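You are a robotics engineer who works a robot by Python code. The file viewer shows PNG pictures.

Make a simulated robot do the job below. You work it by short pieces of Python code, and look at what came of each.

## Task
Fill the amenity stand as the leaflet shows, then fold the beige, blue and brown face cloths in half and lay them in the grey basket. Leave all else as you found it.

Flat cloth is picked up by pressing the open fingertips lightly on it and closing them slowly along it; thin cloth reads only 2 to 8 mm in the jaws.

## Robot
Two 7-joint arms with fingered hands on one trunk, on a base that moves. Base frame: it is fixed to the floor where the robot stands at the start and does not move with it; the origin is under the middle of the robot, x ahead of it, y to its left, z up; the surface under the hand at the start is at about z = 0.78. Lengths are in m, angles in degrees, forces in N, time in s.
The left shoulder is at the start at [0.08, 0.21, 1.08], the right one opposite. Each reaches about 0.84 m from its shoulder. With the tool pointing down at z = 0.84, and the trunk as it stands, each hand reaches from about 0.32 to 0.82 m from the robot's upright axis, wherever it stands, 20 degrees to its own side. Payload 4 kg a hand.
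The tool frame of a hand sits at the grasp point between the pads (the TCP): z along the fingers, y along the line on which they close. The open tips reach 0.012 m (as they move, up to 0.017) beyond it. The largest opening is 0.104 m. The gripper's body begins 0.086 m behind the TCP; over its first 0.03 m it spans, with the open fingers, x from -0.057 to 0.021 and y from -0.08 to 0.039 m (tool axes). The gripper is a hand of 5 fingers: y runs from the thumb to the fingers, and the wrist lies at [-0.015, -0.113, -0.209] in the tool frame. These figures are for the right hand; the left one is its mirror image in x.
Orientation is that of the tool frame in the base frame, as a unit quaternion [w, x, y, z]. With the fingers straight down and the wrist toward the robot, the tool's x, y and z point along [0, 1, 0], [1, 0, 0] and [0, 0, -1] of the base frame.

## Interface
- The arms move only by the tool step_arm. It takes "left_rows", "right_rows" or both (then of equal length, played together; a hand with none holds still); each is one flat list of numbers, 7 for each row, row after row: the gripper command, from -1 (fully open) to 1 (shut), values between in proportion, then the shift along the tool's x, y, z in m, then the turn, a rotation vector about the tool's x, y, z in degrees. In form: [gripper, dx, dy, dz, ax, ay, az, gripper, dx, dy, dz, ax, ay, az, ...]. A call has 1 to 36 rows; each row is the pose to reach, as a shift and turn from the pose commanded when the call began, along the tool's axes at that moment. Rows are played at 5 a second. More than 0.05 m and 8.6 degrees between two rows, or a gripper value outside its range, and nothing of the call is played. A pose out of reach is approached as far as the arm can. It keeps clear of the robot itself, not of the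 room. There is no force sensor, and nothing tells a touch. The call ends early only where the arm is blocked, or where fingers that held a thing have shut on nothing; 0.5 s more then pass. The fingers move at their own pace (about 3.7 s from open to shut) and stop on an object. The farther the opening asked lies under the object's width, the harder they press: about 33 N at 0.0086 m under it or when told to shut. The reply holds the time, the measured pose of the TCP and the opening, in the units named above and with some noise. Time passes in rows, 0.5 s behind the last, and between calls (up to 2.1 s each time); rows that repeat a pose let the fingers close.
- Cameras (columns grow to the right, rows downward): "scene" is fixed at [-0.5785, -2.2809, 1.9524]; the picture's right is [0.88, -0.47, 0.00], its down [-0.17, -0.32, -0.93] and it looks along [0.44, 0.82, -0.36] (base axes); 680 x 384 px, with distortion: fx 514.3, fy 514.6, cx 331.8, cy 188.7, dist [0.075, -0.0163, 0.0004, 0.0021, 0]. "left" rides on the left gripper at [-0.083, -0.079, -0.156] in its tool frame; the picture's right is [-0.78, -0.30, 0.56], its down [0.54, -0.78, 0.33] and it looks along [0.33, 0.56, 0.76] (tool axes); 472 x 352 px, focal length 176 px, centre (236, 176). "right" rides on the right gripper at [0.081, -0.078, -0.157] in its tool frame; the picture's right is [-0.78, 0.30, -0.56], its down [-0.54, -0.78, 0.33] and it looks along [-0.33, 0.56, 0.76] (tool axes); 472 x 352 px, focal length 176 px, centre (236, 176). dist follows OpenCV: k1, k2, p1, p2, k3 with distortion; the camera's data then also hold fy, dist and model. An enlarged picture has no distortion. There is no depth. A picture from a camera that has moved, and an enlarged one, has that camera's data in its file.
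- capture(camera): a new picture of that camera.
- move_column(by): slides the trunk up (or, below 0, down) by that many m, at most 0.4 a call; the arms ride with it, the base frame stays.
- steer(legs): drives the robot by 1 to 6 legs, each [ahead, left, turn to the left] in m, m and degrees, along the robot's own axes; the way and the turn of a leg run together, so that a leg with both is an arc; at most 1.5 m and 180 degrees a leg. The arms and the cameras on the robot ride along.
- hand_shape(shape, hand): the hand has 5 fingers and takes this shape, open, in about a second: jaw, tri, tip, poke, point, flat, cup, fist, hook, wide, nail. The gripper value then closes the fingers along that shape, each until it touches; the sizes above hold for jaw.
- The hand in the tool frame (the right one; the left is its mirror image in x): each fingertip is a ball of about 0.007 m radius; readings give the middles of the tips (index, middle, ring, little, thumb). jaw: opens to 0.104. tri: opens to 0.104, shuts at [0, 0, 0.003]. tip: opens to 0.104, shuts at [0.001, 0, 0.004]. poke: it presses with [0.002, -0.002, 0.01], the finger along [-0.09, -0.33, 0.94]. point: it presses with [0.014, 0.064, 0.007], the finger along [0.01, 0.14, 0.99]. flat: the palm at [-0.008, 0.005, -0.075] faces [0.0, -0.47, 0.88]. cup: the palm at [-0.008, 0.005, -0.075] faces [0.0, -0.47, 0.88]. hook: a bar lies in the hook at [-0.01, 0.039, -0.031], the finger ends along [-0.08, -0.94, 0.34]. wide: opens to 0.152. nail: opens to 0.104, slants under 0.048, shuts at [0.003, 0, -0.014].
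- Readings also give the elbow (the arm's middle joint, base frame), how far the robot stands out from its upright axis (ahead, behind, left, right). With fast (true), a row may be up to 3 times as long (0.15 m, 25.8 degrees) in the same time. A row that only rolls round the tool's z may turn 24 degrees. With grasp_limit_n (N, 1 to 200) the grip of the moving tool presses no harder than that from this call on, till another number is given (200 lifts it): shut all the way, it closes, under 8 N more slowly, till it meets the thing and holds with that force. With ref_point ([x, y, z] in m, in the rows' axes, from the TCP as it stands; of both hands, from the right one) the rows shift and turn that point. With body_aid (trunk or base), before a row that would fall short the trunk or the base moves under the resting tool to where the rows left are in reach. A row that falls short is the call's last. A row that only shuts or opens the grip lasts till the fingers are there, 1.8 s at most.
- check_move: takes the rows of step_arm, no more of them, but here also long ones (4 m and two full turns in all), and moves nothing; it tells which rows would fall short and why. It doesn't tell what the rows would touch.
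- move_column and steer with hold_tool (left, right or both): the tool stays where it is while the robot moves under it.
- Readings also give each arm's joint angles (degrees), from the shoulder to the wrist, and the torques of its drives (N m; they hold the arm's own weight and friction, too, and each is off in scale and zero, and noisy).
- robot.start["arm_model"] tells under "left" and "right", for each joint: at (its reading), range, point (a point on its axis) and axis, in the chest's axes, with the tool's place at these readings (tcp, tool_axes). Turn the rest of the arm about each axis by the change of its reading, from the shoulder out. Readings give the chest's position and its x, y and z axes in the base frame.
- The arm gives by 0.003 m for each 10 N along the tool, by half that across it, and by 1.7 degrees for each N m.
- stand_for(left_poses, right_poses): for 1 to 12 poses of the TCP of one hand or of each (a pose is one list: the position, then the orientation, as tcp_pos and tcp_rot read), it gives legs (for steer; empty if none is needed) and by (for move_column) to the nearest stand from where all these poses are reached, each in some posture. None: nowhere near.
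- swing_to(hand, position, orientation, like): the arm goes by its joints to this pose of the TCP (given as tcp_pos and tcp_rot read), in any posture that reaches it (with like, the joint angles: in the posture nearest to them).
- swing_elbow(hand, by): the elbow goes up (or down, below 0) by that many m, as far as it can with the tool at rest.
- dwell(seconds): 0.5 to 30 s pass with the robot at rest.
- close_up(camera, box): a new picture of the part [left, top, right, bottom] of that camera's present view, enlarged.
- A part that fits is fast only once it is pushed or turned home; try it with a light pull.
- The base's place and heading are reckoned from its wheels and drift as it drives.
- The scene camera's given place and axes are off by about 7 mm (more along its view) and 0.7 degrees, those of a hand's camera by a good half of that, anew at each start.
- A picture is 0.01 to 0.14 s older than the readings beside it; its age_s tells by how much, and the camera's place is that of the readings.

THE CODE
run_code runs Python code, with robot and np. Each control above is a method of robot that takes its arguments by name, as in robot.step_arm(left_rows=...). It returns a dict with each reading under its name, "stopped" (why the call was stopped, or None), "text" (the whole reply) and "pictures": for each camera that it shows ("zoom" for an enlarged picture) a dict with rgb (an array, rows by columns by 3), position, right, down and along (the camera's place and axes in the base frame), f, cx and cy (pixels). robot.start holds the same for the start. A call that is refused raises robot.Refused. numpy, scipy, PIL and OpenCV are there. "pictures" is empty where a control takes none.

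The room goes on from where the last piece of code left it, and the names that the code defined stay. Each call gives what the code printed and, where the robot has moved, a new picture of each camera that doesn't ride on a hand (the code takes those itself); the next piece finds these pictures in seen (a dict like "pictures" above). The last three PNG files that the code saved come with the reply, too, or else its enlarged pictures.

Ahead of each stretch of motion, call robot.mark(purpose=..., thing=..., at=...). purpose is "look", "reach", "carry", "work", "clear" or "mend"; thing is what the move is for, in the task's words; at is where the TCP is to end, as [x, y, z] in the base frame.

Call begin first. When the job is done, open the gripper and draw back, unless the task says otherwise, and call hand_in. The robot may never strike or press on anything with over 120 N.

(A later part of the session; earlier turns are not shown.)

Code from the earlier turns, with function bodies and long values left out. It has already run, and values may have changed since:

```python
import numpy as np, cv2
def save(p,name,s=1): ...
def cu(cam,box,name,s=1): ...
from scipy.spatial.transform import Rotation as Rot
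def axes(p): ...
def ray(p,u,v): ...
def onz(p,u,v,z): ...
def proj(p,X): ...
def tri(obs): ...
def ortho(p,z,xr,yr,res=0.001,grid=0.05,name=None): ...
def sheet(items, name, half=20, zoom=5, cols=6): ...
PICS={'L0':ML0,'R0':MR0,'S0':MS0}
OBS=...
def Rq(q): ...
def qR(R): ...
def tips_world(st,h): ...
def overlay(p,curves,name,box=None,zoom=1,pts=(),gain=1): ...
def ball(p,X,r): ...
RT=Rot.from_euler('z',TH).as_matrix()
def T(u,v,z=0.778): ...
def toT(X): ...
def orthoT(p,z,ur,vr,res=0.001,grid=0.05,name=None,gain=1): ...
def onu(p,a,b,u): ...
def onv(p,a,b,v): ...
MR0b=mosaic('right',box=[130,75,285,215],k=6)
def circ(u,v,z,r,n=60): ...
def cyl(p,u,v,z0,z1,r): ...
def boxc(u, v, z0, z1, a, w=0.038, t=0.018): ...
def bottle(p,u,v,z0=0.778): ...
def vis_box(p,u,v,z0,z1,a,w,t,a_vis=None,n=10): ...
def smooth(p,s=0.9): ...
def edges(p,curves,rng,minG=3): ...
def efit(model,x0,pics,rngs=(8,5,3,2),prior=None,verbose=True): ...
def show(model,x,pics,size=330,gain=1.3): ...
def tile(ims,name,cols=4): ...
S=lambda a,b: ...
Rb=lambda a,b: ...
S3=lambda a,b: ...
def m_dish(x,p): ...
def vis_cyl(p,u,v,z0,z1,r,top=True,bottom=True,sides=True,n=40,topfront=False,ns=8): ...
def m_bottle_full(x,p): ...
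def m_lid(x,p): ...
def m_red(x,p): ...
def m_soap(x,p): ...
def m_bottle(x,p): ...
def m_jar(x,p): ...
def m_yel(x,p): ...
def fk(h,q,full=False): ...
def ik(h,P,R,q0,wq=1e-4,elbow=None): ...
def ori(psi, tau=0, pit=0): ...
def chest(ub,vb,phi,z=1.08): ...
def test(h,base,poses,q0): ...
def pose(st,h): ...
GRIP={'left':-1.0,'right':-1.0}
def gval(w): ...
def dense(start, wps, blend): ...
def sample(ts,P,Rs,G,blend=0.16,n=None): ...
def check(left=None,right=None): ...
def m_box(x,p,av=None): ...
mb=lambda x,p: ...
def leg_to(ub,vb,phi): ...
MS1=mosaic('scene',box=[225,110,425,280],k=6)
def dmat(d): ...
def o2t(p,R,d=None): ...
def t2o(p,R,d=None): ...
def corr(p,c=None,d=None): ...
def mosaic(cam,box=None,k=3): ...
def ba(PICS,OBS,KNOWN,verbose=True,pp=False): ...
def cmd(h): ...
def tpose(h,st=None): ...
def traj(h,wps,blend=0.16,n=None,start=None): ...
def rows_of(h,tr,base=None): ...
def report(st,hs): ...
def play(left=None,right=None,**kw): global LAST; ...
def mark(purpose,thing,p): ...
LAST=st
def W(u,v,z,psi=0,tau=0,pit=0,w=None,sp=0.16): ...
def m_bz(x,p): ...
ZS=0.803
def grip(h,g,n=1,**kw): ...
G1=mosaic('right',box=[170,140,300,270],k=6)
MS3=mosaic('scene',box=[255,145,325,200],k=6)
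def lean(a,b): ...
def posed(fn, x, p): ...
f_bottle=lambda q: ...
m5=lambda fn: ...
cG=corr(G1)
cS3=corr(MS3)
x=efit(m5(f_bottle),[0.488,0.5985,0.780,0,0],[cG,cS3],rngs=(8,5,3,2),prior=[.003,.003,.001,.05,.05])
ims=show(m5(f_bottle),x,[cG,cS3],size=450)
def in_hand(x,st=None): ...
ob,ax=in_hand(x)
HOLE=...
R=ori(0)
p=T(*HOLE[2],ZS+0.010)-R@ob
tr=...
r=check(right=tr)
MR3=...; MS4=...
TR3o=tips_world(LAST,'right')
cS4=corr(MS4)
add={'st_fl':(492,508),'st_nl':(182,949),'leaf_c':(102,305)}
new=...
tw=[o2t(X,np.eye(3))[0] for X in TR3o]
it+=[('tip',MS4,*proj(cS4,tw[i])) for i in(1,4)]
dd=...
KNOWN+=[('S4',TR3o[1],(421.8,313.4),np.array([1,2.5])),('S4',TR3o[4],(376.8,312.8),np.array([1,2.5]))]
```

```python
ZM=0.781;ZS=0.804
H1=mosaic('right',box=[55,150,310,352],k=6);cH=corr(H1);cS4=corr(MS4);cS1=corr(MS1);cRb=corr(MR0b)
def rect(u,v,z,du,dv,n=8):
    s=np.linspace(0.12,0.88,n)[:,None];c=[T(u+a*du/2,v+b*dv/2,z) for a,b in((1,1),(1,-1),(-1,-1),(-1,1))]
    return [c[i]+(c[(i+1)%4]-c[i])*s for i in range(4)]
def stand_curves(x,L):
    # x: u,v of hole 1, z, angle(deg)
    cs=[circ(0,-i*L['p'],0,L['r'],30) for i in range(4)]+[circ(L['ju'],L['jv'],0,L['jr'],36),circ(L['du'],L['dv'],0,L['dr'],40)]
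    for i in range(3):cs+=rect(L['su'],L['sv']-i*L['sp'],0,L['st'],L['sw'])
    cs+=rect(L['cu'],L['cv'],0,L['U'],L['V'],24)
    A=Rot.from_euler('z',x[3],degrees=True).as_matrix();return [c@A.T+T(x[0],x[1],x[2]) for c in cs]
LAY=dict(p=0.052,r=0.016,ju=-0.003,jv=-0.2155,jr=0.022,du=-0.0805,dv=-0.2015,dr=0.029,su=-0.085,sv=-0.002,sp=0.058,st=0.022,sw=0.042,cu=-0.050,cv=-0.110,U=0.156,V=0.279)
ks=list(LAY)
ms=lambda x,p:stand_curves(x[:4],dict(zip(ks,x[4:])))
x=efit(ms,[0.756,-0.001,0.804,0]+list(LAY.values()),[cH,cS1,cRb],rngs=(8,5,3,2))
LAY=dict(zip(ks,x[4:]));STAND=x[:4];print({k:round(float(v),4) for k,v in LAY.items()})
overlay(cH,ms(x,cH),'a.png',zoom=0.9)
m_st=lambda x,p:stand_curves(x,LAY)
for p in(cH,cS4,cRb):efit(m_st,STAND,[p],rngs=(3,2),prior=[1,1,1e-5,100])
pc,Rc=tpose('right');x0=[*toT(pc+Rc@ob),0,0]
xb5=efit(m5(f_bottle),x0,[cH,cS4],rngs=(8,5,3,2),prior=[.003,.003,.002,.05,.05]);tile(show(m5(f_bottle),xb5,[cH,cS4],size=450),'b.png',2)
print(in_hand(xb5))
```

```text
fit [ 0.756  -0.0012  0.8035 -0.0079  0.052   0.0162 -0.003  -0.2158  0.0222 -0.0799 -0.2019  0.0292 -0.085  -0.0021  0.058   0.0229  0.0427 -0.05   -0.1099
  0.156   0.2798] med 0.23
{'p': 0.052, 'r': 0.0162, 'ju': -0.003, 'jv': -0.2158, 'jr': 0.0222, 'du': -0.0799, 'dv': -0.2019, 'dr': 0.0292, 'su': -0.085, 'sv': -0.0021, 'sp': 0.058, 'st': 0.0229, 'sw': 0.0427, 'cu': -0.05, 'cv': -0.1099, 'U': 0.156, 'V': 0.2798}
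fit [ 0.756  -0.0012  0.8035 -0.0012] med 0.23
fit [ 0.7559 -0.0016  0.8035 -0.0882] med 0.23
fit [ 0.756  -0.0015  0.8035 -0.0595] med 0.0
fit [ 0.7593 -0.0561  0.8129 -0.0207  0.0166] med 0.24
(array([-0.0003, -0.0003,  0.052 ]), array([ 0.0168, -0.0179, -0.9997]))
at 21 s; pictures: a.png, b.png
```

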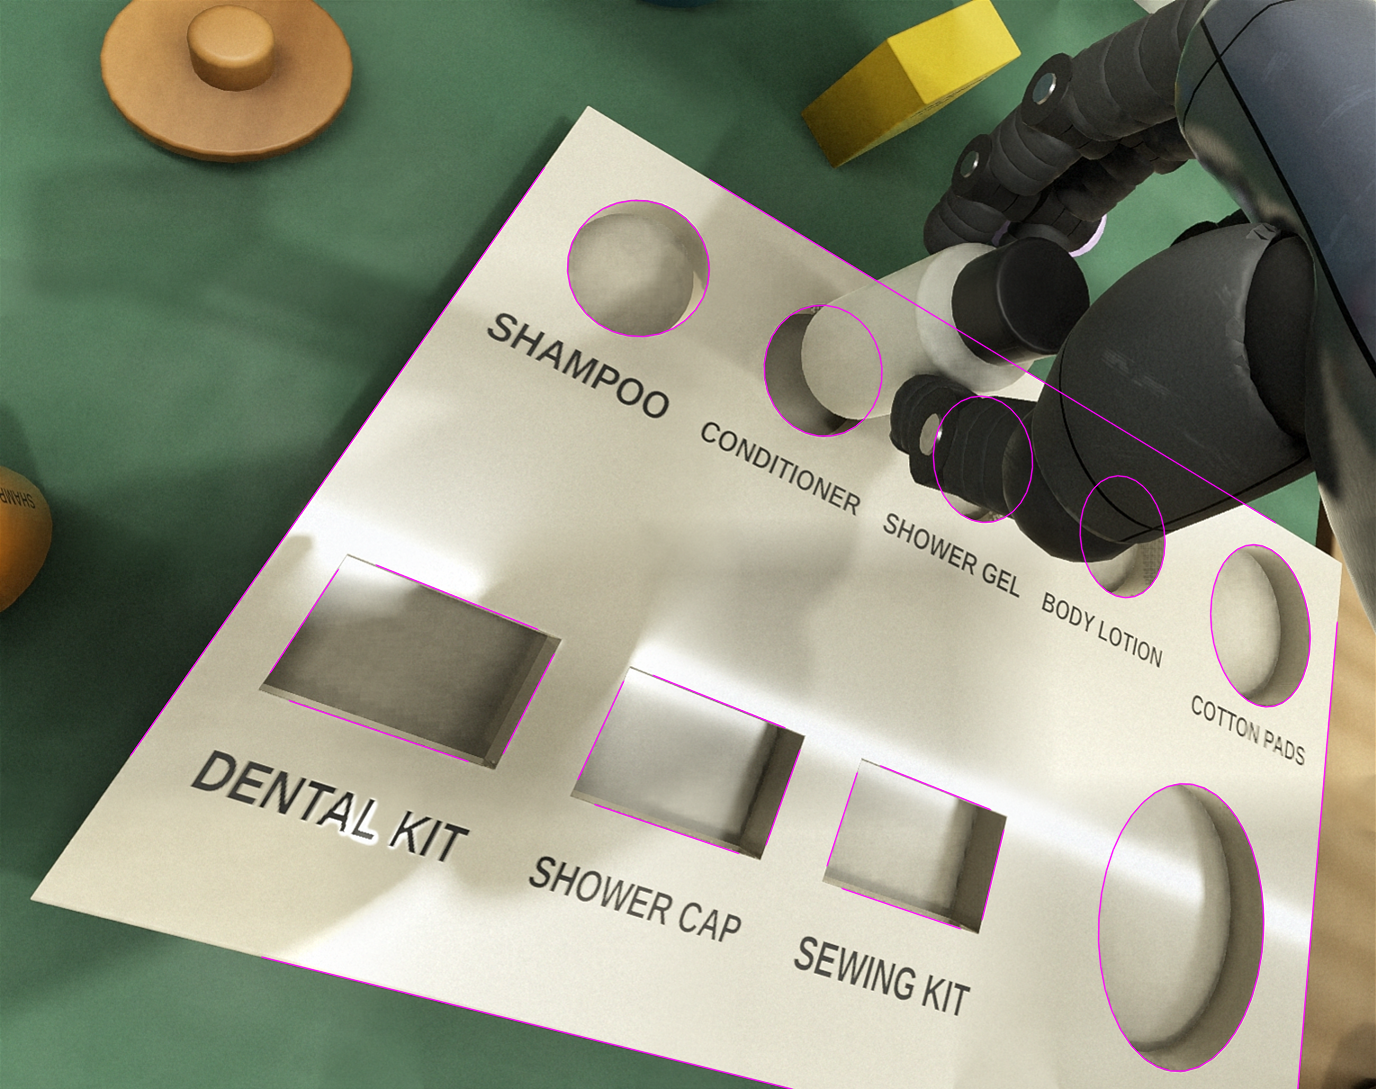

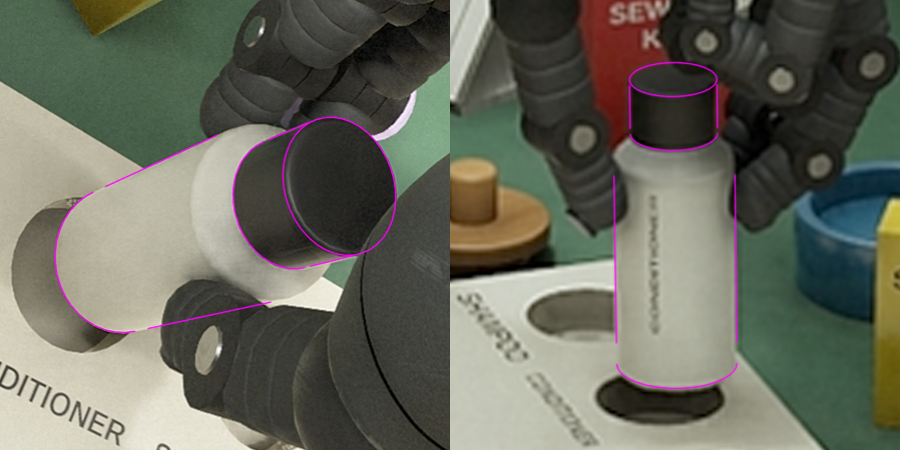

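```python
def holes():
    L=LAY;h={i+1:(0,-i*L['p']) for i in range(4)};h[5]=(L['ju'],L['jv']);h[6]=(L['du'],L['dv'])
    for i in range(3):h[7+i]=(L['su'],L['sv']-i*L['sp'])
    A=Rot.from_euler('z',STAND[3],degrees=True).as_matrix()[:2,:2]
    return {k:STAND[:2]+A@np.array(v) for k,v in h.items()}
HOLE=holes();ZS=STAND[2];print(HOLE)
def obj_T(x):  # pose of the thing from fit parameters (u,v,z,a,b[,yaw])
    return T(*x[:3]),RT@lean(x[3],x[4])@Rot.from_euler('z',x[5] if len(x)>5 else 0,degrees=True).as_matrix()
def set_held(x):
    global HELD
    p,R=tpose('right');o,Ro=obj_T(x);HELD=(R.T@(o-p),R.T@Ro)
def held_now():
    p,R=tpose('right');o=p+R@HELD[0];Ro=RT.T@R@HELD[1];z=Ro[:,2]
    a,b=z[0]/z[2],z[1]/z[2];Y=lean(a,b).T@Ro
    return np.array([*toT(o),a,b,np.degrees(np.arctan2(Y[1,0],Y[0,0]))])
def aim(u,v,z,yaw=None,comp=True,upright=1.0):
    # tool command that puts the held thing's bottom centre at (u,v,z), upright
    x=held_now();o,Ro=obj_T([u,v,z,x[3]*(1-upright),x[4]*(1-upright),x[5] if yaw is None else yaw])
    R=Ro@HELD[1].T;p=o-R@HELD[0]
    if comp:
        pm,Rm=tpose('right');pc,Rc=cmd('right');p=p+(pc-pm);R=Rc@Rm.T@R
    return p,R
set_held(xb5);print(held_now())
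p,R=aim(*HOLE[2],ZS+0.002)
st=play(right=traj('right',[(p,R,None,0.03)],blend=0.1))
print(held_now()[:2]-HOLE[2],held_now())
def look(fn,x0=None,sbox=None,rbox=[170,165,285,255],prior=None,rngs=(6,4,3,2),name='a.png',scene=True,extra=None,model=None):
    global cH,cSn
    x0=held_now() if x0 is None else np.array(x0)
    cH=corr(mosaic('right',box=rbox,k=6));pics=[cH]
    if scene:
        uv=proj(cS1,T(x0[0],x0[1],x0[2]+0.03));c=(uv-[cS1['cx'],cS1['cy']])/cS1['f']*514.4+[331.8,188.7]
        cSn=corr(mosaic('scene',box=[c[0]-30,c[1]-25,c[0]+30,c[1]+25],k=6));pics.append(cSn)
    md=model or m5(fn);n=5 if model is None else len(x0)
    x=efit(md,x0[:n],pics,rngs=rngs,prior=(prior or [.003,.003,.002,.05,.05,3])[:n])
    ims=show((lambda x,p:md(x,p)+extra) if extra else md,x,pics,size=560);tile(ims,name,2);return x
x=look(f_bottle,extra=[circ(*HOLE[2],ZS,LAY['r'])]);print(x[:2]-HOLE[2]);print(efit(m_st,STAND,[cH],rngs=(3,2),prior=[1,1,1e-5,1e-3]))
```

```text
{1: array([ 0.756 , -0.0012]), 2: array([ 0.756 , -0.0533]), 3: array([ 0.756 , -0.1053]), 4: array([ 0.756 , -0.1573]), 5: array([ 0.753, -0.217]), 6: array([ 0.676 , -0.2031]), 7: array([ 0.671 , -0.0033]), 8: array([ 0.671 , -0.0613]), 9: array([ 0.671 , -0.1193])}
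[ 0.7593 -0.0561  0.8129 -0.0207  0.0166  0.    ]
right t 22.5 tcpT [ 0.7565 -0.0542  0.8574] err mm [-0.2 -1.   0. ] deg [-0.18  0.17  0.19] w 0.0216 q [31.0, 70.7, 71.5, 89.4, -40.0, -85.9, -51.1] elbowT [0.5  0.17 0.97]
[-0.0008 -0.0002] [ 0.7552 -0.0535  0.8054 -0.0003 -0.0027  0.    ]
fit [ 0.755  -0.0534  0.8064 -0.0039  0.0001] med 0.22
[-0.001  -0.0001]
fit [ 0.7555 -0.0015  0.8035 -0.0079] med 0.0
[ 0.7555 -0.0015  0.8035 -0.0079]
at 22 s; pictures: scene, a.png
```

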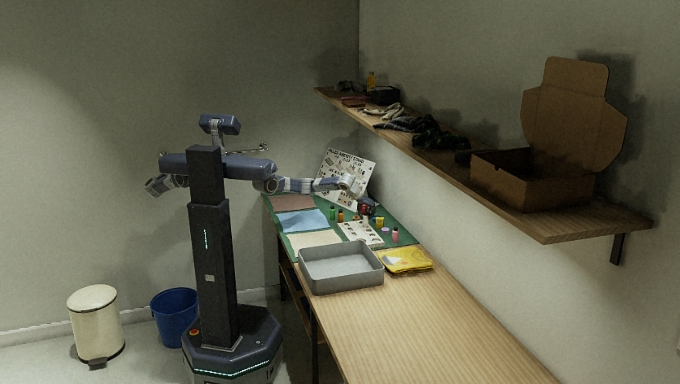

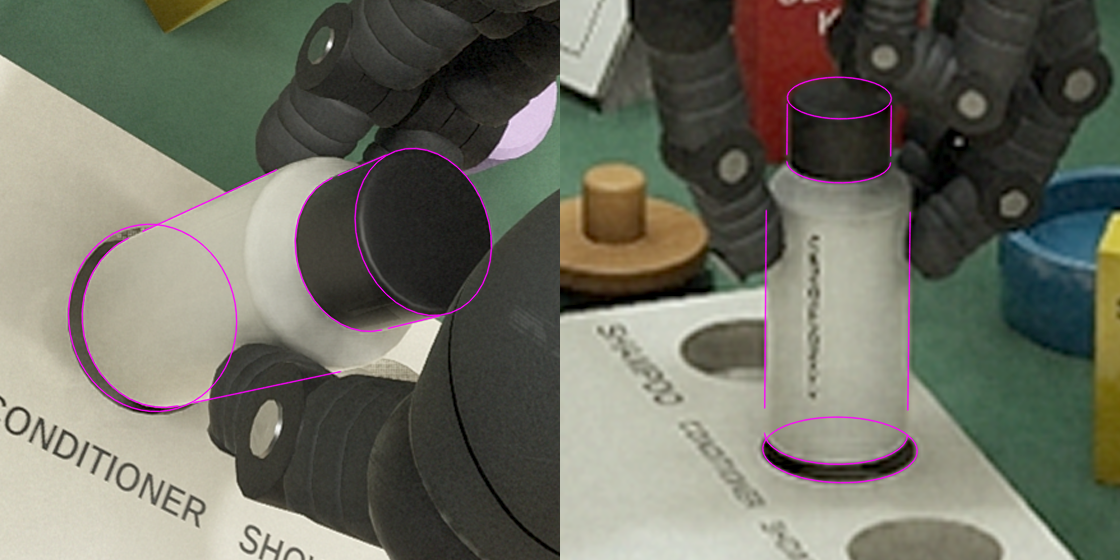

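```python
cH1=corr(H1)
def floor_arc(p,u,v,z,r,span=60):
    o=toT(p['position']);a=np.arctan2(v-o[1],u-o[0]);t=a+np.radians(np.linspace(-span,span,24))
    return np.stack([u+r*np.cos(t),v+r*np.sin(t),np.full(len(t),z)],-1)@RT.T
for k,r in((5,LAY['jr']),(6,LAY['dr'])):
    d=efit(lambda x,p:[floor_arc(p,*HOLE[k],ZS-x[0],r)],[0.011],[cH1],rngs=(6,3,2))
DEP=float(d[0])
set_held(x)
p,R=aim(HOLE[2][0]-0.0003,HOLE[2][1],ZS-DEP-0.0003,upright=0)
st=play(right=traj('right',[(p,R,None,0.025)],blend=0.1));print(st['right_fingertips'],held_now())
f_bottle_in=lambda q:vis_cyl(q,0,0,0.014,0.058,0.015,top=False,bottom=False,ns=20)+vis_cyl(q,0,0,0.0635,0.078,0.0108,ns=5)
x=look(f_bottle_in,extra=[circ(*HOLE[2],ZS,LAY['r'])]);print(x[:2]-HOLE[2],x[2]-ZS)
```

```text
fit [0.0118] med 0.22
fit [0.0119] med 0.23
right t 24.0 tcpT [ 0.7576 -0.0543  0.8439] err mm [ 0.3 -1.2  1.6] deg [-0.18  0.17  0.19] w 0.0216 q [30.5, 69.8, 73.6, 89.0, -39.3, -83.8, -51.9] elbowT [0.49 0.17 0.97]
[[0.0094, 0.016, 0.005], [-0.0093, 0.0164, 0.0041], [-0.0246, -0.0052, -0.066], [-0.0379, -0.0049, -0.0705], [0.0006, -0.0219, 0.0024]] [ 0.7562 -0.0534  0.7929 -0.0039  0.0001 -0.    ]
fit [ 0.7546 -0.0521  0.7924  0.0226 -0.0208] med 0.23
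[-0.0014  0.0011] -0.01117024532819777
at 24 s; pictures: scene, a.png
```

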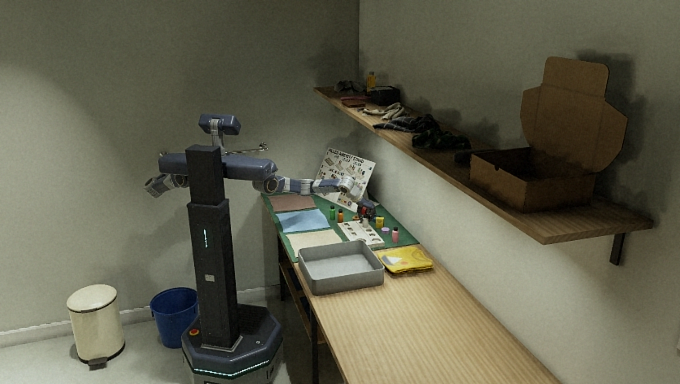

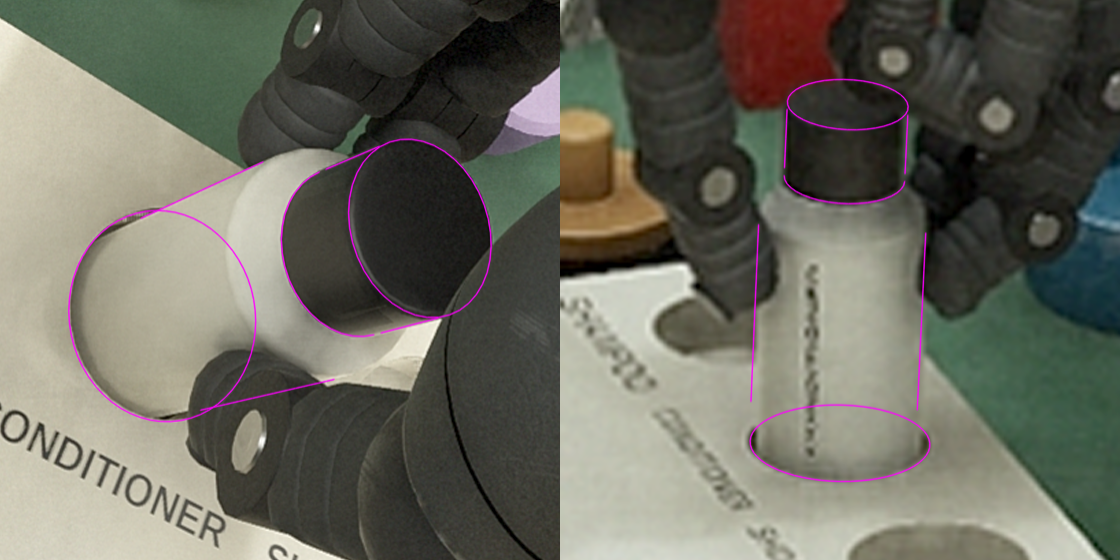

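```python
cR3=corr(MR3);cRb=corr(MR0b);cS1=corr(MS1);ims=[]
def m_bottle(x,p): return posed(f_bottle,[x[0],x[1],ZM,0,0],p)
IT={}
IT['orange']=efit(m_bottle,[0.6607,0.0738],[cRb,cR3],rngs=(5,3,2));ims+=show(m_bottle,IT['orange'],[cRb,cR3])
IT['green']=efit(m_bottle,[0.6342,0.1368],[cRb,cS1],rngs=(5,3,2))
IT['pink']=efit(m_bottle,[0.853,-0.221],[cS1],rngs=(5,3,2));ims+=show(m_bottle,IT['pink'],[cS1])
def m_dish(x,p): return vis_cyl(p,x[0],x[1],x[5],x[2],x[3])+vis_cyl(p,x[0],x[1],ZM,x[2],x[4],bottom=False,sides=False)
IT['dish']=efit(m_dish,[0.858,0.041,0.803,0.028,0.024,ZM],[cRb,cR3,cS1],rngs=(4,3,2));ims+=show(m_dish,IT['dish'],[cR3])
IT['lid']=efit(m_lid,[0.757,0.0915,0.792,0.021,0.805,0.0067],[cRb,cR3,cS1],rngs=(4,3,2));ims+=show(m_lid,IT['lid'],[cR3])
def m_box(x,p,av=None): return vis_box(p,x[0],x[1],ZM,ZM+0.054,x[2],0.040,0.020,a_vis=av)
mb=lambda x,p:m_box(x,p,88.4);IT['red']=efit(mb,[0.828,0.1497,88.4],[cRb,cR3,cS1],rngs=(4,3,2));ims+=show(mb,IT['red'],[cR3])
mb=lambda x,p:m_box(x,p,60);IT['yel']=efit(mb,[0.841,-0.041,60],[cR3,cS1],rngs=(4,3,2));ims+=show(mb,IT['yel'],[cR3])
IT['soap']=efit(m_soap,[0.848,-0.104,0.797,0.022],[cS1],rngs=(4,3,2));ims+=show(m_soap,IT['soap'],[cS1])
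tile(ims,'b.png')
BIAS=T(0.0,0.0009,-0.0004)
def Wb(u,v,z,*a,**k):
    w=W(u,v,z,*a,**k);return (w[0]+BIAS,)+w[1:]
def here(dz=0,du=0,dv=0,w=None,sp=0.1):
    p,R=cmd('right');return (p+T(du,dv,dz),R,None if w is None else gval(w),sp)
mark('clear','white bottle',cmd('right')[0]+[0,0,0.05])
st=grip('right',gval(0.046),1)
u,v=IT['orange']
mark('reach','orange bottle',T(u,v,0.833))
tr=traj('right',[here(0.058,w=0.05),Wb(u+0.01,v-0.008,0.90,sp=0.16),Wb(u,v,0.875,sp=0.1),Wb(u,v,0.833,sp=0.08)])
st=play(right=tr)
e=toT(tpose('right')[0])-[u,v,0.833];print(e)
if np.abs(e).max()<0.002:
    st=grip('right',1.0,1,grasp_limit_n=10);print(st['right_fingertips'])
    x=look(f_bottle,[u,v,ZM,0,0]);print(in_hand(x))
```

```text
fit [0.661  0.0734] med 0.27
fit [0.634  0.1361] med 0.31
fit [ 0.8522 -0.2207] med 0.23
fit [0.8578 0.0412 0.8022 0.0278 0.024  0.7808] med 0.22
fit [0.7561 0.0913 0.7916 0.0207 0.8049 0.0066] med 0.26
fit [ 0.8275  0.1494 88.4295] med 0.26
fit [ 0.8409 -0.0403 59.3088] med 0.25
fit [ 0.8478 -0.1028  0.7966  0.0215] med 0.25
right t 25.5 tcpT [ 0.7576 -0.0543  0.8433] err mm [ 0.3 -1.2  1. ] deg [-0.19  0.01  0.12] w 0.0459 q [30.5, 69.8, 73.6, 89.0, -39.2, -83.8, -51.9] elbowT [0.49 0.17 0.97]
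right t 29.7 tcpT [0.6608 0.0732 0.8331] err mm [-0.3 -1.2  0.5] deg [0.11 0.23 0.15] w 0.049 q [-3.3, 58.5, 76.9, 114.2, -40.1, -84.8, -38.7] elbowT [0.36 0.26 0.92]
[-0.0003 -0.0003  0.0001]
right t 31.6 tcpT [0.6607 0.0731 0.833 ] err mm [-0.4 -1.2  0.4] deg [0.18 0.14 0.15] w 0.022 q [-3.3, 58.5, 76.9, 114.2, -40.1, -84.8, -38.7] elbowT [0.36 0.26 0.92]
[[0.0088, 0.0159, 0.0043], [-0.0087, 0.0162, 0.0031], [-0.0254, -0.0075, -0.0603], [-0.0358, -0.008, -0.0667], [-0.0003, -0.0218, 0.003]]
fit [ 0.6613  0.0731  0.781  -0.0436  0.0139] med 0.16
(array([-0.0002,  0.0008,  0.052 ]), array([ 0.0163, -0.0467, -0.9988]))
at 32 s; pictures: scene, b.png, a.png
```

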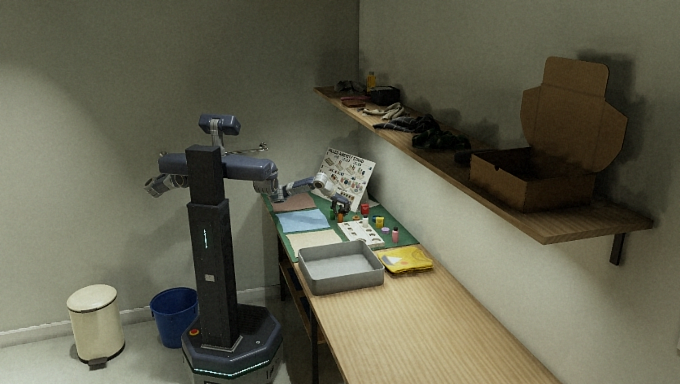

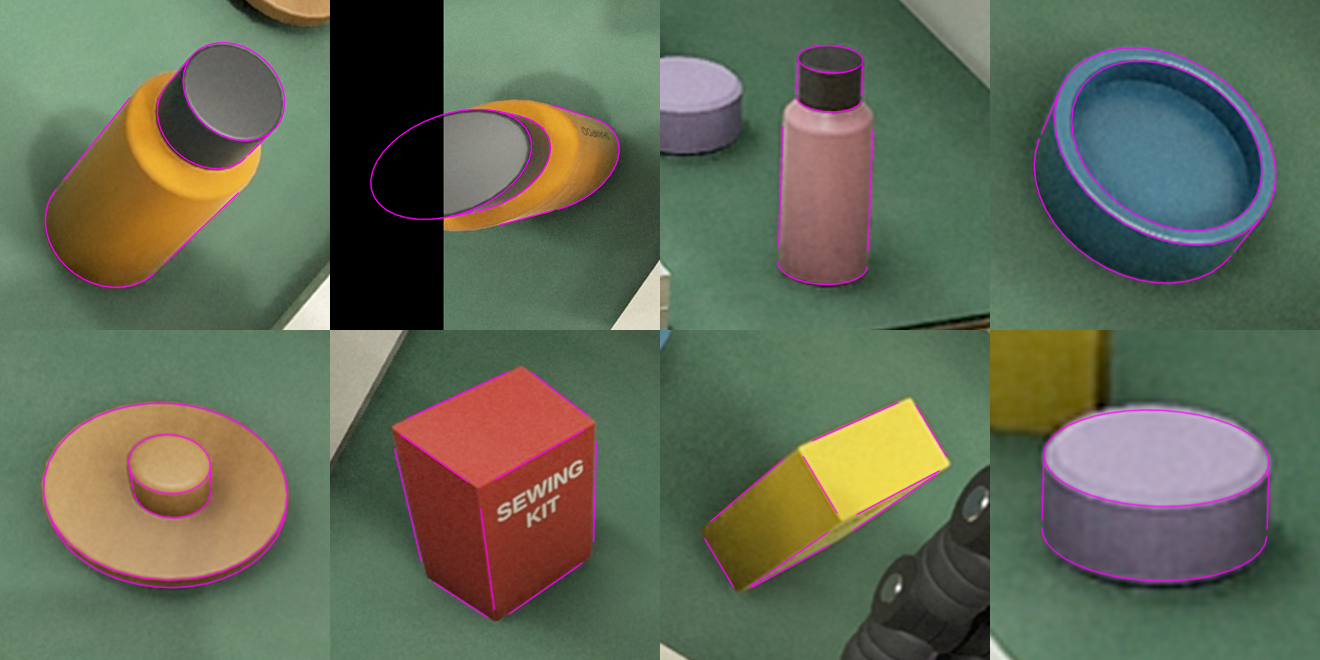

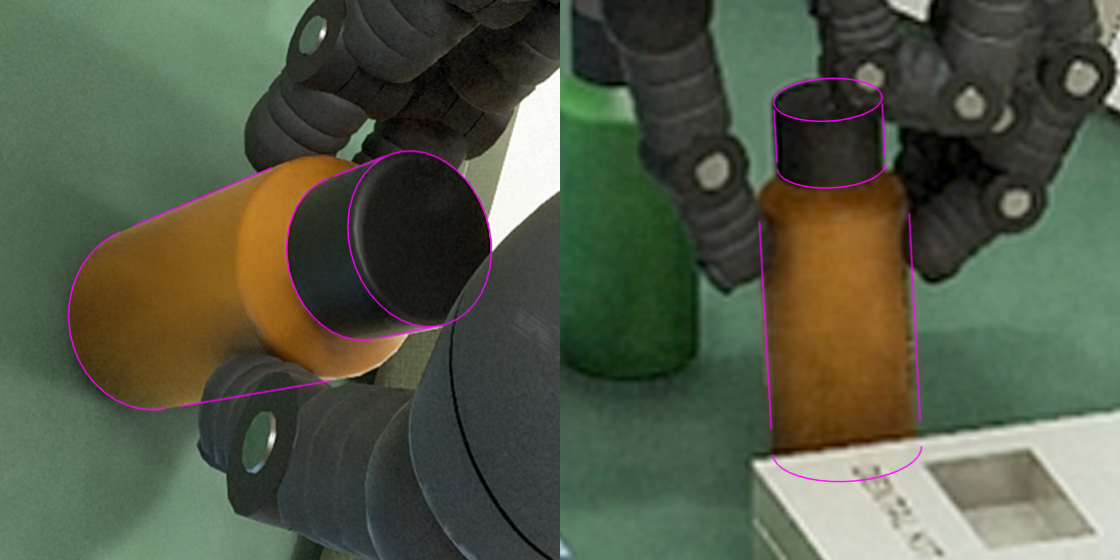

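```python
set_held(x)
def aimb(u,v,z,yaw=None,sp=0.1):
    p,R=aim(u,v,z,yaw,comp=False);return (p+BIAS,R,None,sp)
mark('carry','orange bottle',aim(*HOLE[1],ZS-DEP)[0])
u,v=HOLE[1]
tr=traj('right',[here(0.045),aimb(u,v,ZS+0.026,sp=0.14),aimb(u,v,ZS+0.003,sp=0.06)])
st=play(right=tr)
def stand_here():
    s=efit(m_st,STAND,[cH],rngs=(3,2),prior=[.003,.003,1e-5,1e-3],verbose=False);return s[:2]-STAND[:2]
x=look(f_bottle,extra=[circ(*HOLE[1],ZS,LAY['r'])]);ds=stand_here();print('off',x[:2]-HOLE[1]-ds,'stand',ds,x[2]-ZS)
```

```text
right t 34.6 tcpT [ 0.7579 -0.0026  0.8585] err mm [ 0.3 -1.6  0.4] deg [ 0.05  0.25 -0.08] w 0.0216 q [23.9, 69.9, 69.9, 89.7, -43.3, -85.2, -43.9] elbowT [0.48 0.2  0.97]
fit [ 0.7556 -0.0027  0.8062  0.0215  0.0045] med 0.23
off [-0.0007 -0.0014] stand [ 0.0003 -0.    ] 0.0026382088079820454
at 35 s; pictures: scene, a.png
```

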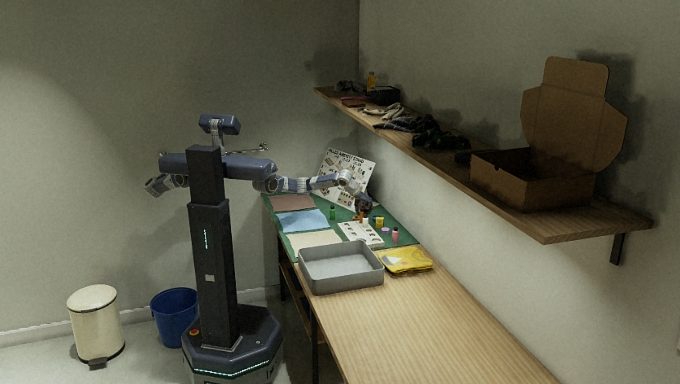

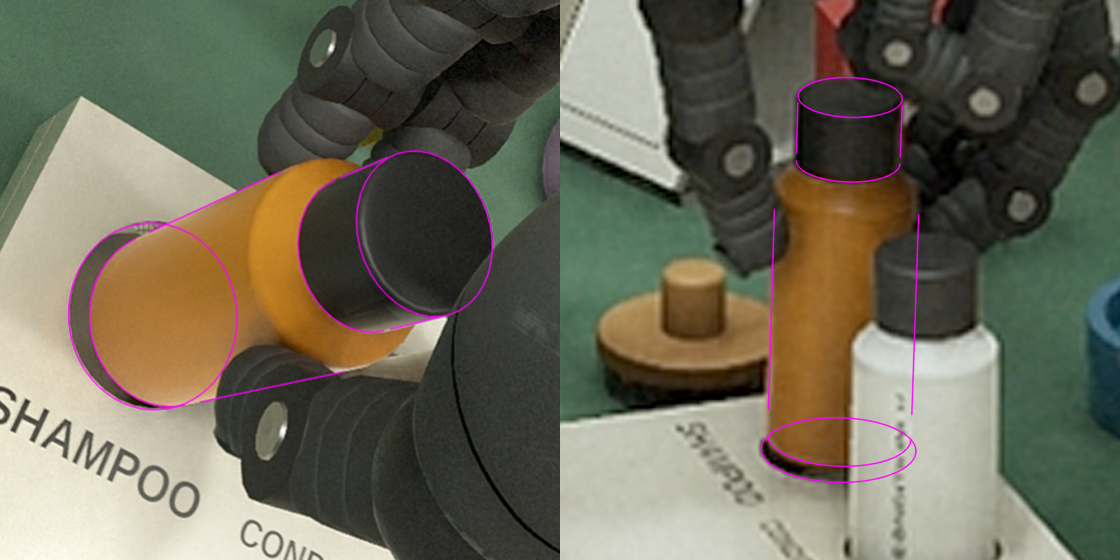

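```python
def insert(x,tgt,ztop,depth,yaw=None,extra=0.0):
    set_held(x)
    p1,R1=aim(*tgt,max(ztop+0.002,min(x[2],ztop+0.003)),yaw);p2,R2=aim(*tgt,ztop-depth-extra,yaw)
    p0,R0=cmd('right');g=GRIP['right']
    rows=[(p1,R1,g),(p1,R1,g)]+[(p1+(p2-p1)*s,R2,g) for s in(0.2,0.5,0.8,1.0)]
    st=play(right=rows);h=held_now();print('held',h,'off',h[:2]-tgt,h[2]-ztop);return st
st=insert(x,HOLE[1]+ds,ZS,DEP)
x=look(f_bottle_in,extra=[circ(*HOLE[1],ZS,LAY['r'])]);print(x[:2]-HOLE[1],x[2]-ZS)
```

```text
right t 36.0 tcpT [ 0.7577 -0.0011  0.8445] err mm [ 0.5 -1.2  0.9] deg [ 0.32  0.09 -0.14] w 0.0218 q [22.9, 67.7, 71.5, 90.6, -40.6, -83.2, -44.3] elbowT [0.47 0.2  0.96]
held [ 0.7562 -0.001   0.7921  0.0046  0.0028  0.0753] off [-0.0001  0.0003] -0.011393460337758232
fit [ 0.7554 -0.0003  0.7925  0.0148 -0.0084] med 0.19
[-0.0006  0.001 ] -0.01104534808476676
at 36 s; pictures: scene, a.png
```

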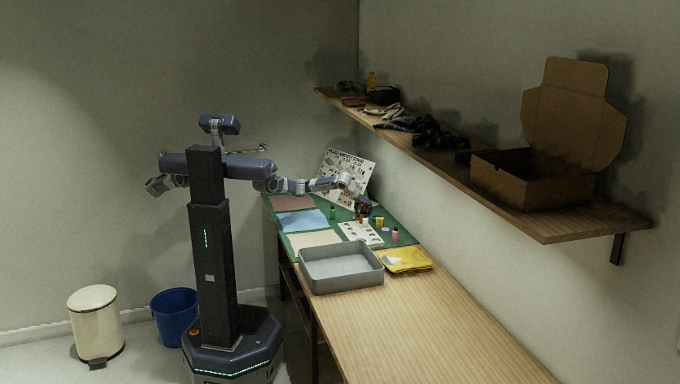

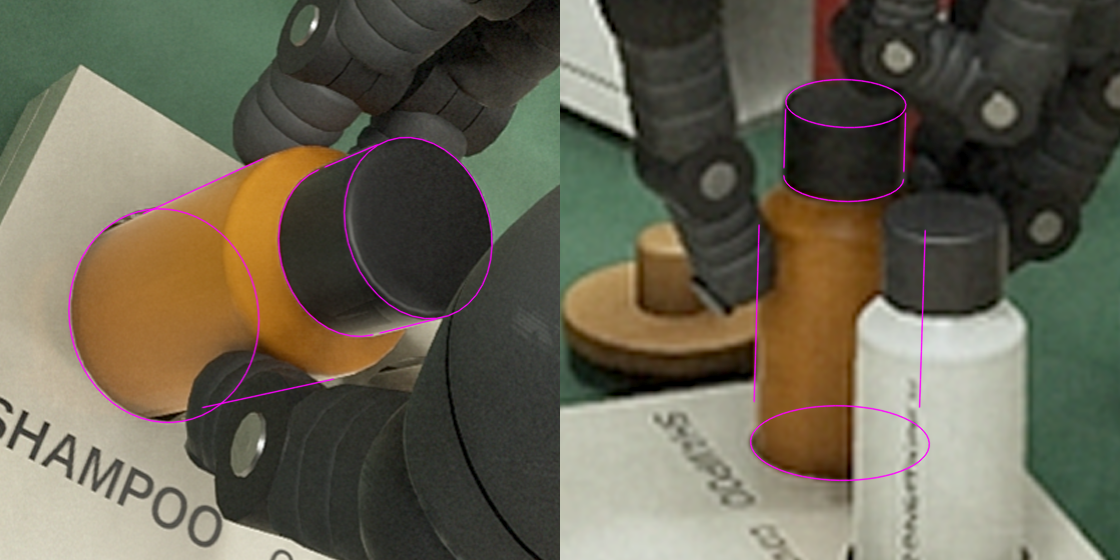

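```python
def gpos(uv,psi,off=0.0018): a=np.radians(psi);return np.array(uv[:2])+off*np.array([np.cos(a),np.sin(a)])
def close_if(u,v,z,lim=10,tol=0.002):
    e=toT(tpose('right')[0])-[u,v,z];print('e',e)
    assert np.abs(e).max()<tol
    st=grip('right',1.0,1,grasp_limit_n=lim);print(st['right_fingertips']);return st
mark('clear','orange bottle',cmd('right')[0]+[0,0,0.05])
st=grip('right',gval(0.046),1)
u,v=gpos(IT['green'],8)
mark('reach','green bottle',T(u,v,0.833))
st=play(right=traj('right',[here(0.058,w=0.05),Wb(u+0.008,v-0.01,0.90,8,sp=0.18),Wb(u,v,0.875,8,sp=0.1),Wb(u,v,0.833,8,sp=0.08)]))
close_if(u,v,0.833)
x=look(f_bottle,[*IT['green'],ZM,0,0],name='b.png');print(in_hand(x))
assert abs(x[2]-ZM)<0.002 and np.abs(x[3:5]).max()<0.07 and LAST['right_grip_width']>0.018
set_held([*x,8])
u,v=HOLE[3]
mark('carry','green bottle',aim(u,v,ZS-DEP,0)[0])
st=play(right=traj('right',[here(0.048),aimb(0.695,-0.095,ZS+0.032,0,sp=0.2),aimb(u,v,ZS+0.02,0,sp=0.12),aimb(u,v,ZS+0.003,0,sp=0.05)]))
x=look(f_bottle,extra=[circ(*HOLE[3],ZS,LAY['r'])]);ds=stand_here();print('off',x[:2]-HOLE[3]-ds,'stand',ds,x[2]-ZS)
```

```text
right t 37.5 tcpT [ 0.7578 -0.0011  0.8439] err mm [ 0.6 -1.3  0.3] deg [ 0.32  0.09 -0.14] w 0.0464 q [22.9, 67.7, 71.5, 90.6, -40.6, -83.1, -44.3] elbowT [0.47 0.2  0.96]
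right t 41.2 tcpT [0.6354 0.1363 0.8334] err mm [-0.4 -0.9  0.8] deg [-0.01 -0.16  0.11] w 0.049 q [-14.9, 56.0, 76.3, 116.7, -39.9, -85.7, -36.0] elbowT [0.31 0.26 0.91]
e [-0.0004  0.      0.0004]
right t 43.1 tcpT [0.6354 0.1363 0.8332] err mm [-0.4 -0.9  0.6] deg [-0.01 -0.16  0.11] w 0.0234 q [-14.9, 56.0, 76.3, 116.7, -39.9, -85.7, -36.0] elbowT [0.31 0.26 0.91]
[[0.0083, 0.0179, 0.0038], [-0.0092, 0.0171, 0.0041], [-0.0247, -0.0068, -0.0602], [-0.0365, -0.008, -0.066], [-0.0003, -0.0212, 0.0034]]
fit [0.6352 0.1359 0.7807 0.0071 0.02  ] med 0.18
(array([-0.0002, -0.0002,  0.0525]), array([ 0.016 ,  0.0099, -0.9998]))
right t 47.5 tcpT [ 0.7556 -0.1055  0.8597] err mm [-0.1 -0.5  1. ] deg [-0.26 -0.26 -0.12] w 0.022 q [39.1, 70.7, 71.2, 87.4, -36.0, -87.3, -56.7] elbowT [0.52 0.14 0.97]
fit [ 0.7555 -0.1055  0.8071  0.0036  0.0189] med 0.31
off [-0.0006 -0.0001] stand [ 0.0001 -0.    ] 0.0035282143593590165
at 47 s; pictures: scene, b.png, a.png
```

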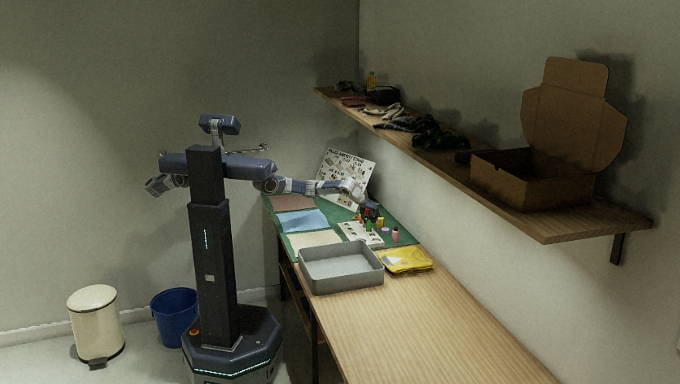

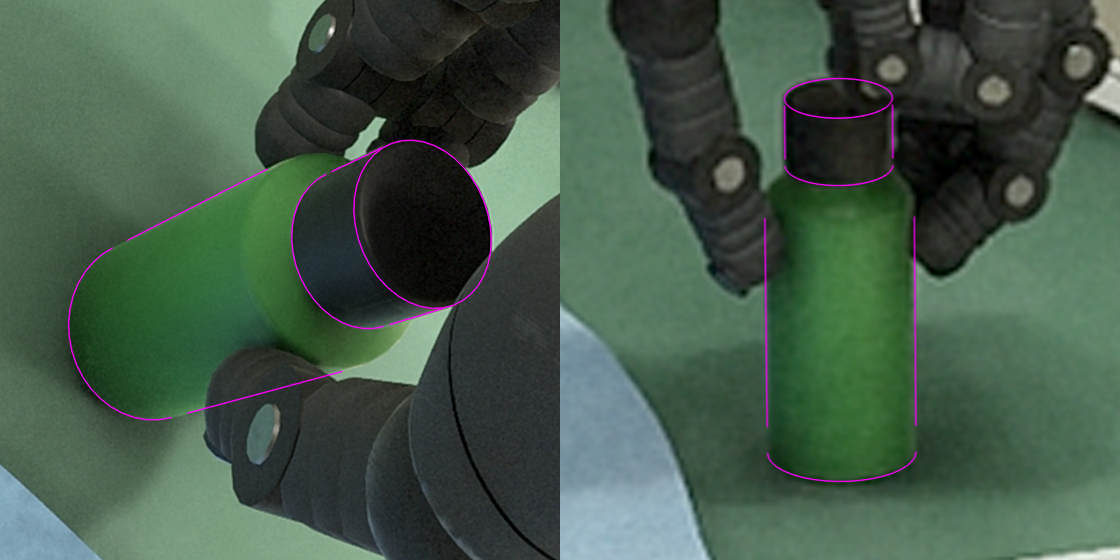

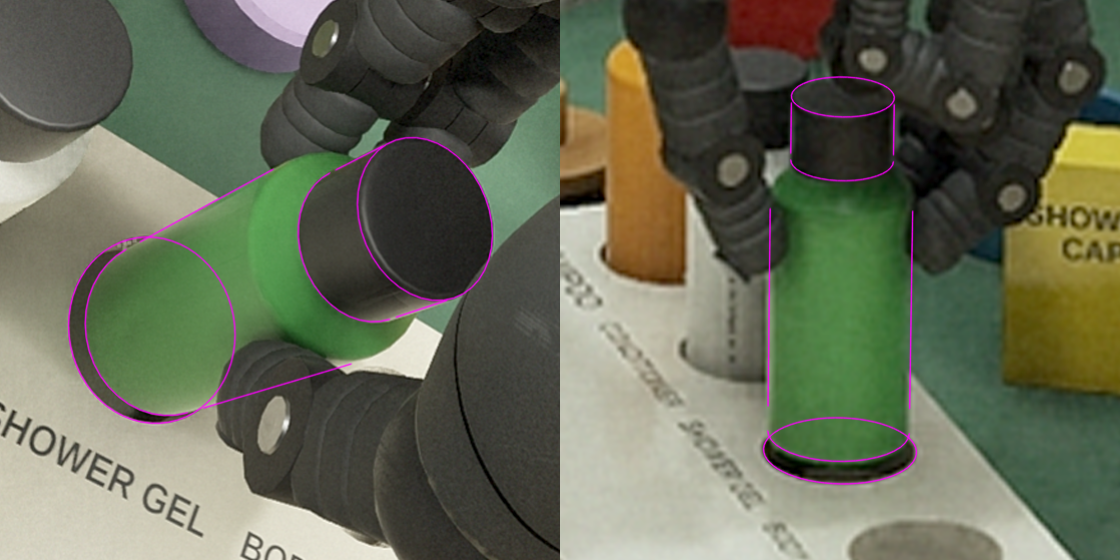

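```python
st=insert(x,HOLE[3]+ds,ZS,DEP)
x=look(f_bottle_in,extra=[circ(*HOLE[3],ZS,LAY['r'])],name='c.png');print(x[:2]-HOLE[3],x[2]-ZS)
assert x[2]-ZS<-0.0095 and held_now()[2]-ZS<-0.010
mark('clear','green bottle',cmd('right')[0]+[0,0,0.05])
st=grip('right',gval(0.046),1)
u,v=gpos(IT['pink'],-12,0.0015)
mark('reach','pink bottle',T(u,v,0.833))
tr=traj('right',[here(0.058,w=0.052),Wb(u-0.008,v+0.01,0.90,-12,sp=0.18),Wb(u,v,0.872,-12,sp=0.1)])
r=check(right=tr+traj('right',[Wb(u,v,0.833,-12)],start=(tr[-1])))
assert 'every row is in reach' in r['text']
st=play(right=tr)
x=look(f_bottle,[*IT['pink'],ZM,0,0],prior=[.003,.003,.0005,.003,.003],rbox=[140,165,285,275]);print(x[:2]-IT['pink'])
```

```text
right t 49.1 tcpT [ 0.756  -0.1066  0.8448] err mm [-0.1 -0.7  1.6] deg [ 0.    0.04 -0.13] w 0.0221 q [39.8, 69.4, 72.7, 86.4, -34.0, -86.6, -57.0] elbowT [0.51 0.13 0.97]
held [ 0.7559 -0.1052  0.7922  0.0046 -0.0052  0.0133] off [-0.0002  0.0001] -0.011355467820225784
fit [ 0.7559 -0.1054  0.7925  0.0034 -0.0009] med 0.26
[-0.0001 -0.0001] -0.011037391757068193
right t 50.8 tcpT [ 0.756  -0.1067  0.844 ] err mm [-0.1 -0.8  0.8] deg [ 0.08 -0.05 -0.13] w 0.0455 q [39.7, 69.3, 72.8, 86.4, -34.1, -86.5, -57.0] elbowT [0.51 0.13 0.97]
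every row is in reach
right fingertips at the last pose, as now bent (base frame): [[0.822, -0.393, 0.829], [0.815, -0.409, 0.829], [0.776, -0.409, 0.889], [0.769, -0.418, 0.895], [0.763, -0.376, 0.83]]
right t 53.6 tcpT [ 0.8536 -0.2214  0.8713] err mm [-0.  -1.3 -0.3] deg [ 0.06 -0.1  -0.2 ] w 0.0509 q [63.5, 80.0, 65.9, 47.4, -43.9, -70.2, -37.8] elbowT [0.55 0.02 1.02]
fit [ 0.8533 -0.2192  0.7802 -0.0025  0.0013] med 0.22
[0.0012 0.0015]
at 54 s; pictures: scene, c.png, a.png
```

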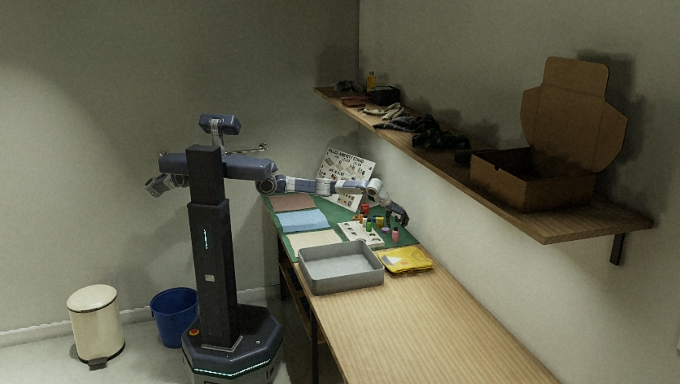

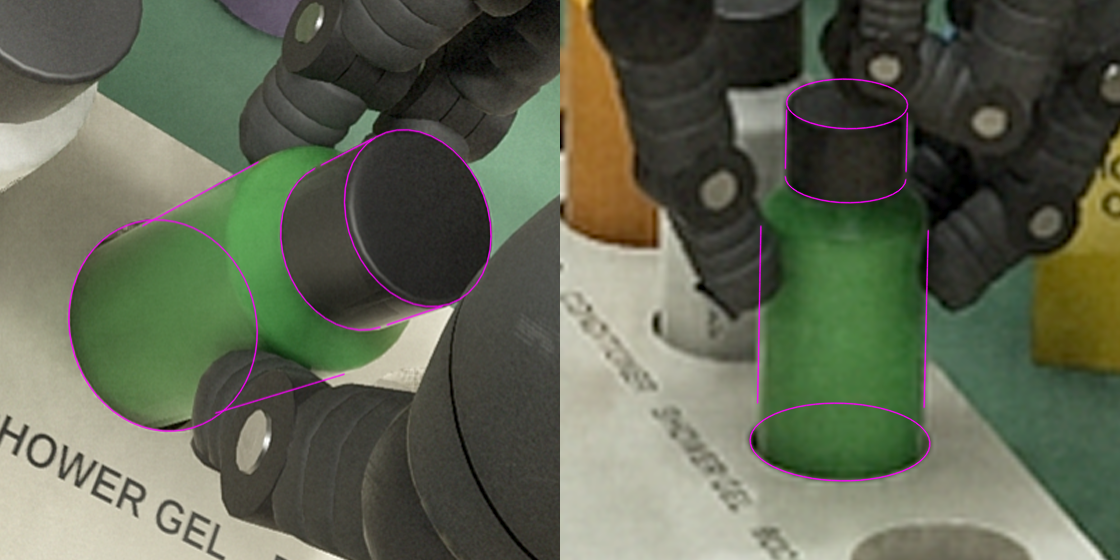

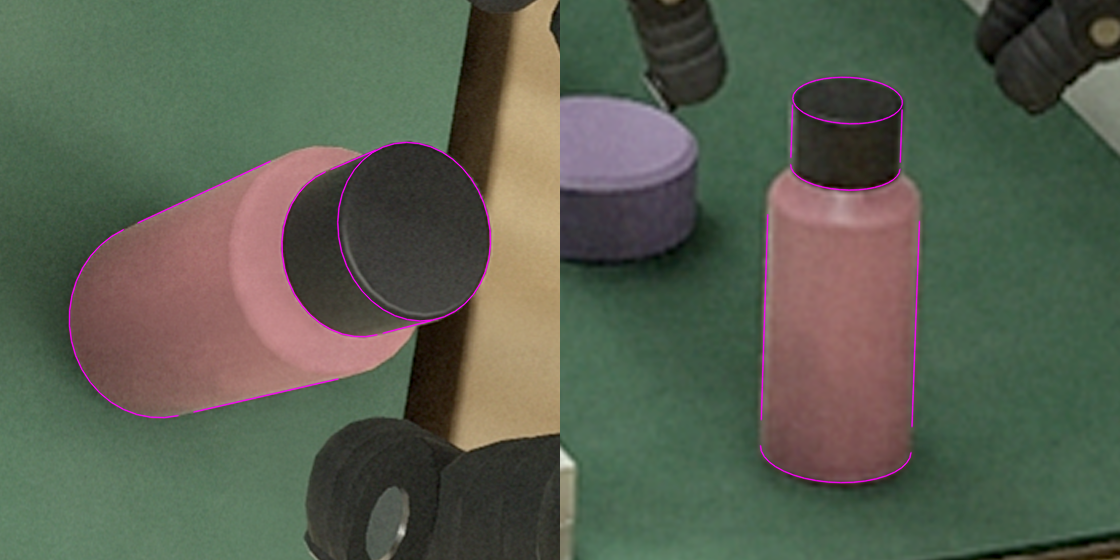

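```python
IT['pink']=x[:2]
MR5=mosaic('right',k=3);cR5=corr(MR5)
def m_soapz(x,p): return vis_cyl(p,x[0],x[1],ZM,x[2],x[3],top=False)+vis_cyl(p,x[0],x[1],ZM,x[2]+0.0015,x[3]-0.0015,bottom=False,sides=False)
IT['soap']=efit(m_soapz,IT['soap'],[cR5,cS1],rngs=(5,3,2));tile(show(m_soapz,IT['soap'],[cR5,cS1]),'c.png',2)
u,v=gpos(IT['pink'],-12,0.0015)
st=play(right=traj('right',[Wb(u,v+0.0003,0.833,-12,sp=0.07)],blend=0.12))
close_if(u,v,0.833)
x=look(f_bottle,[*IT['pink'],ZM,0,0],name='b.png');print(in_hand(x))
assert abs(x[2]-ZM)<0.002 and np.abs(x[3:5]).max()<0.07 and LAST['right_grip_width']>0.018
set_held([*x,-12])
u,v=HOLE[4]
mark('carry','pink bottle',aim(u,v,ZS-DEP,0)[0])
st=play(right=traj('right',[here(0.046),aimb(u+0.01,v-0.008,ZS+0.025,0,sp=0.15),aimb(u,v,ZS+0.017,0,sp=0.08),aimb(u,v,ZS+0.003,0,sp=0.05)]))
x=look(f_bottle,extra=[circ(*HOLE[4],ZS,LAY['r'])]);ds=stand_here();print('off',x[:2]-HOLE[4]-ds,'stand',ds,x[2]-ZS)
```

```text
fit [ 0.8482 -0.1035  0.7944  0.0215] med 0.15
right t 55.3 tcpT [ 0.8549 -0.2194  0.8326] err mm [ 0.2 -1.1  0. ] deg [-0.1  -0.06 -0.2 ] w 0.0509 q [63.4, 76.0, 66.7, 46.7, -41.6, -66.3, -38.4] elbowT [0.55 0.02 1.  ]
e [ 0.0002  0.0001 -0.0004]
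right t 57.2 tcpT [ 0.855  -0.2195  0.8327] err mm [ 0.2 -1.2  0.1] deg [-0.1  -0.06 -0.2 ] w 0.0214 q [63.4, 76.0, 66.7, 46.7, -41.6, -66.3, -38.4] elbowT [0.55 0.02 1.  ]
[[0.0086, 0.0156, 0.0043], [-0.0083, 0.0174, 0.0035], [-0.0249, -0.0068, -0.0588], [-0.0358, -0.0072, -0.0664], [0.0001, -0.0203, 0.003]]
fit [ 0.8534 -0.2202  0.7809  0.0157  0.0028] med 0.17
(array([-0.0009, -0.0015,  0.0518]), array([ 0.0049,  0.0164, -0.9999]))
right t 59.7 tcpT [ 0.7563 -0.1569  0.8587] err mm [-0.3 -1.1  0.7] deg [0.24 0.03 0.28] w 0.0205 q [47.8, 72.5, 71.3, 81.8, -35.4, -87.6, -60.8] elbowT [0.53 0.1  0.98]
fit [ 0.7555 -0.1573  0.8071 -0.0002 -0.0031] med 0.22
off [-0.0002 -0.0003] stand [-0.0002  0.0003] 0.0035773447546166848
at 60 s; pictures: scene, c.png, b.png, a.png
```

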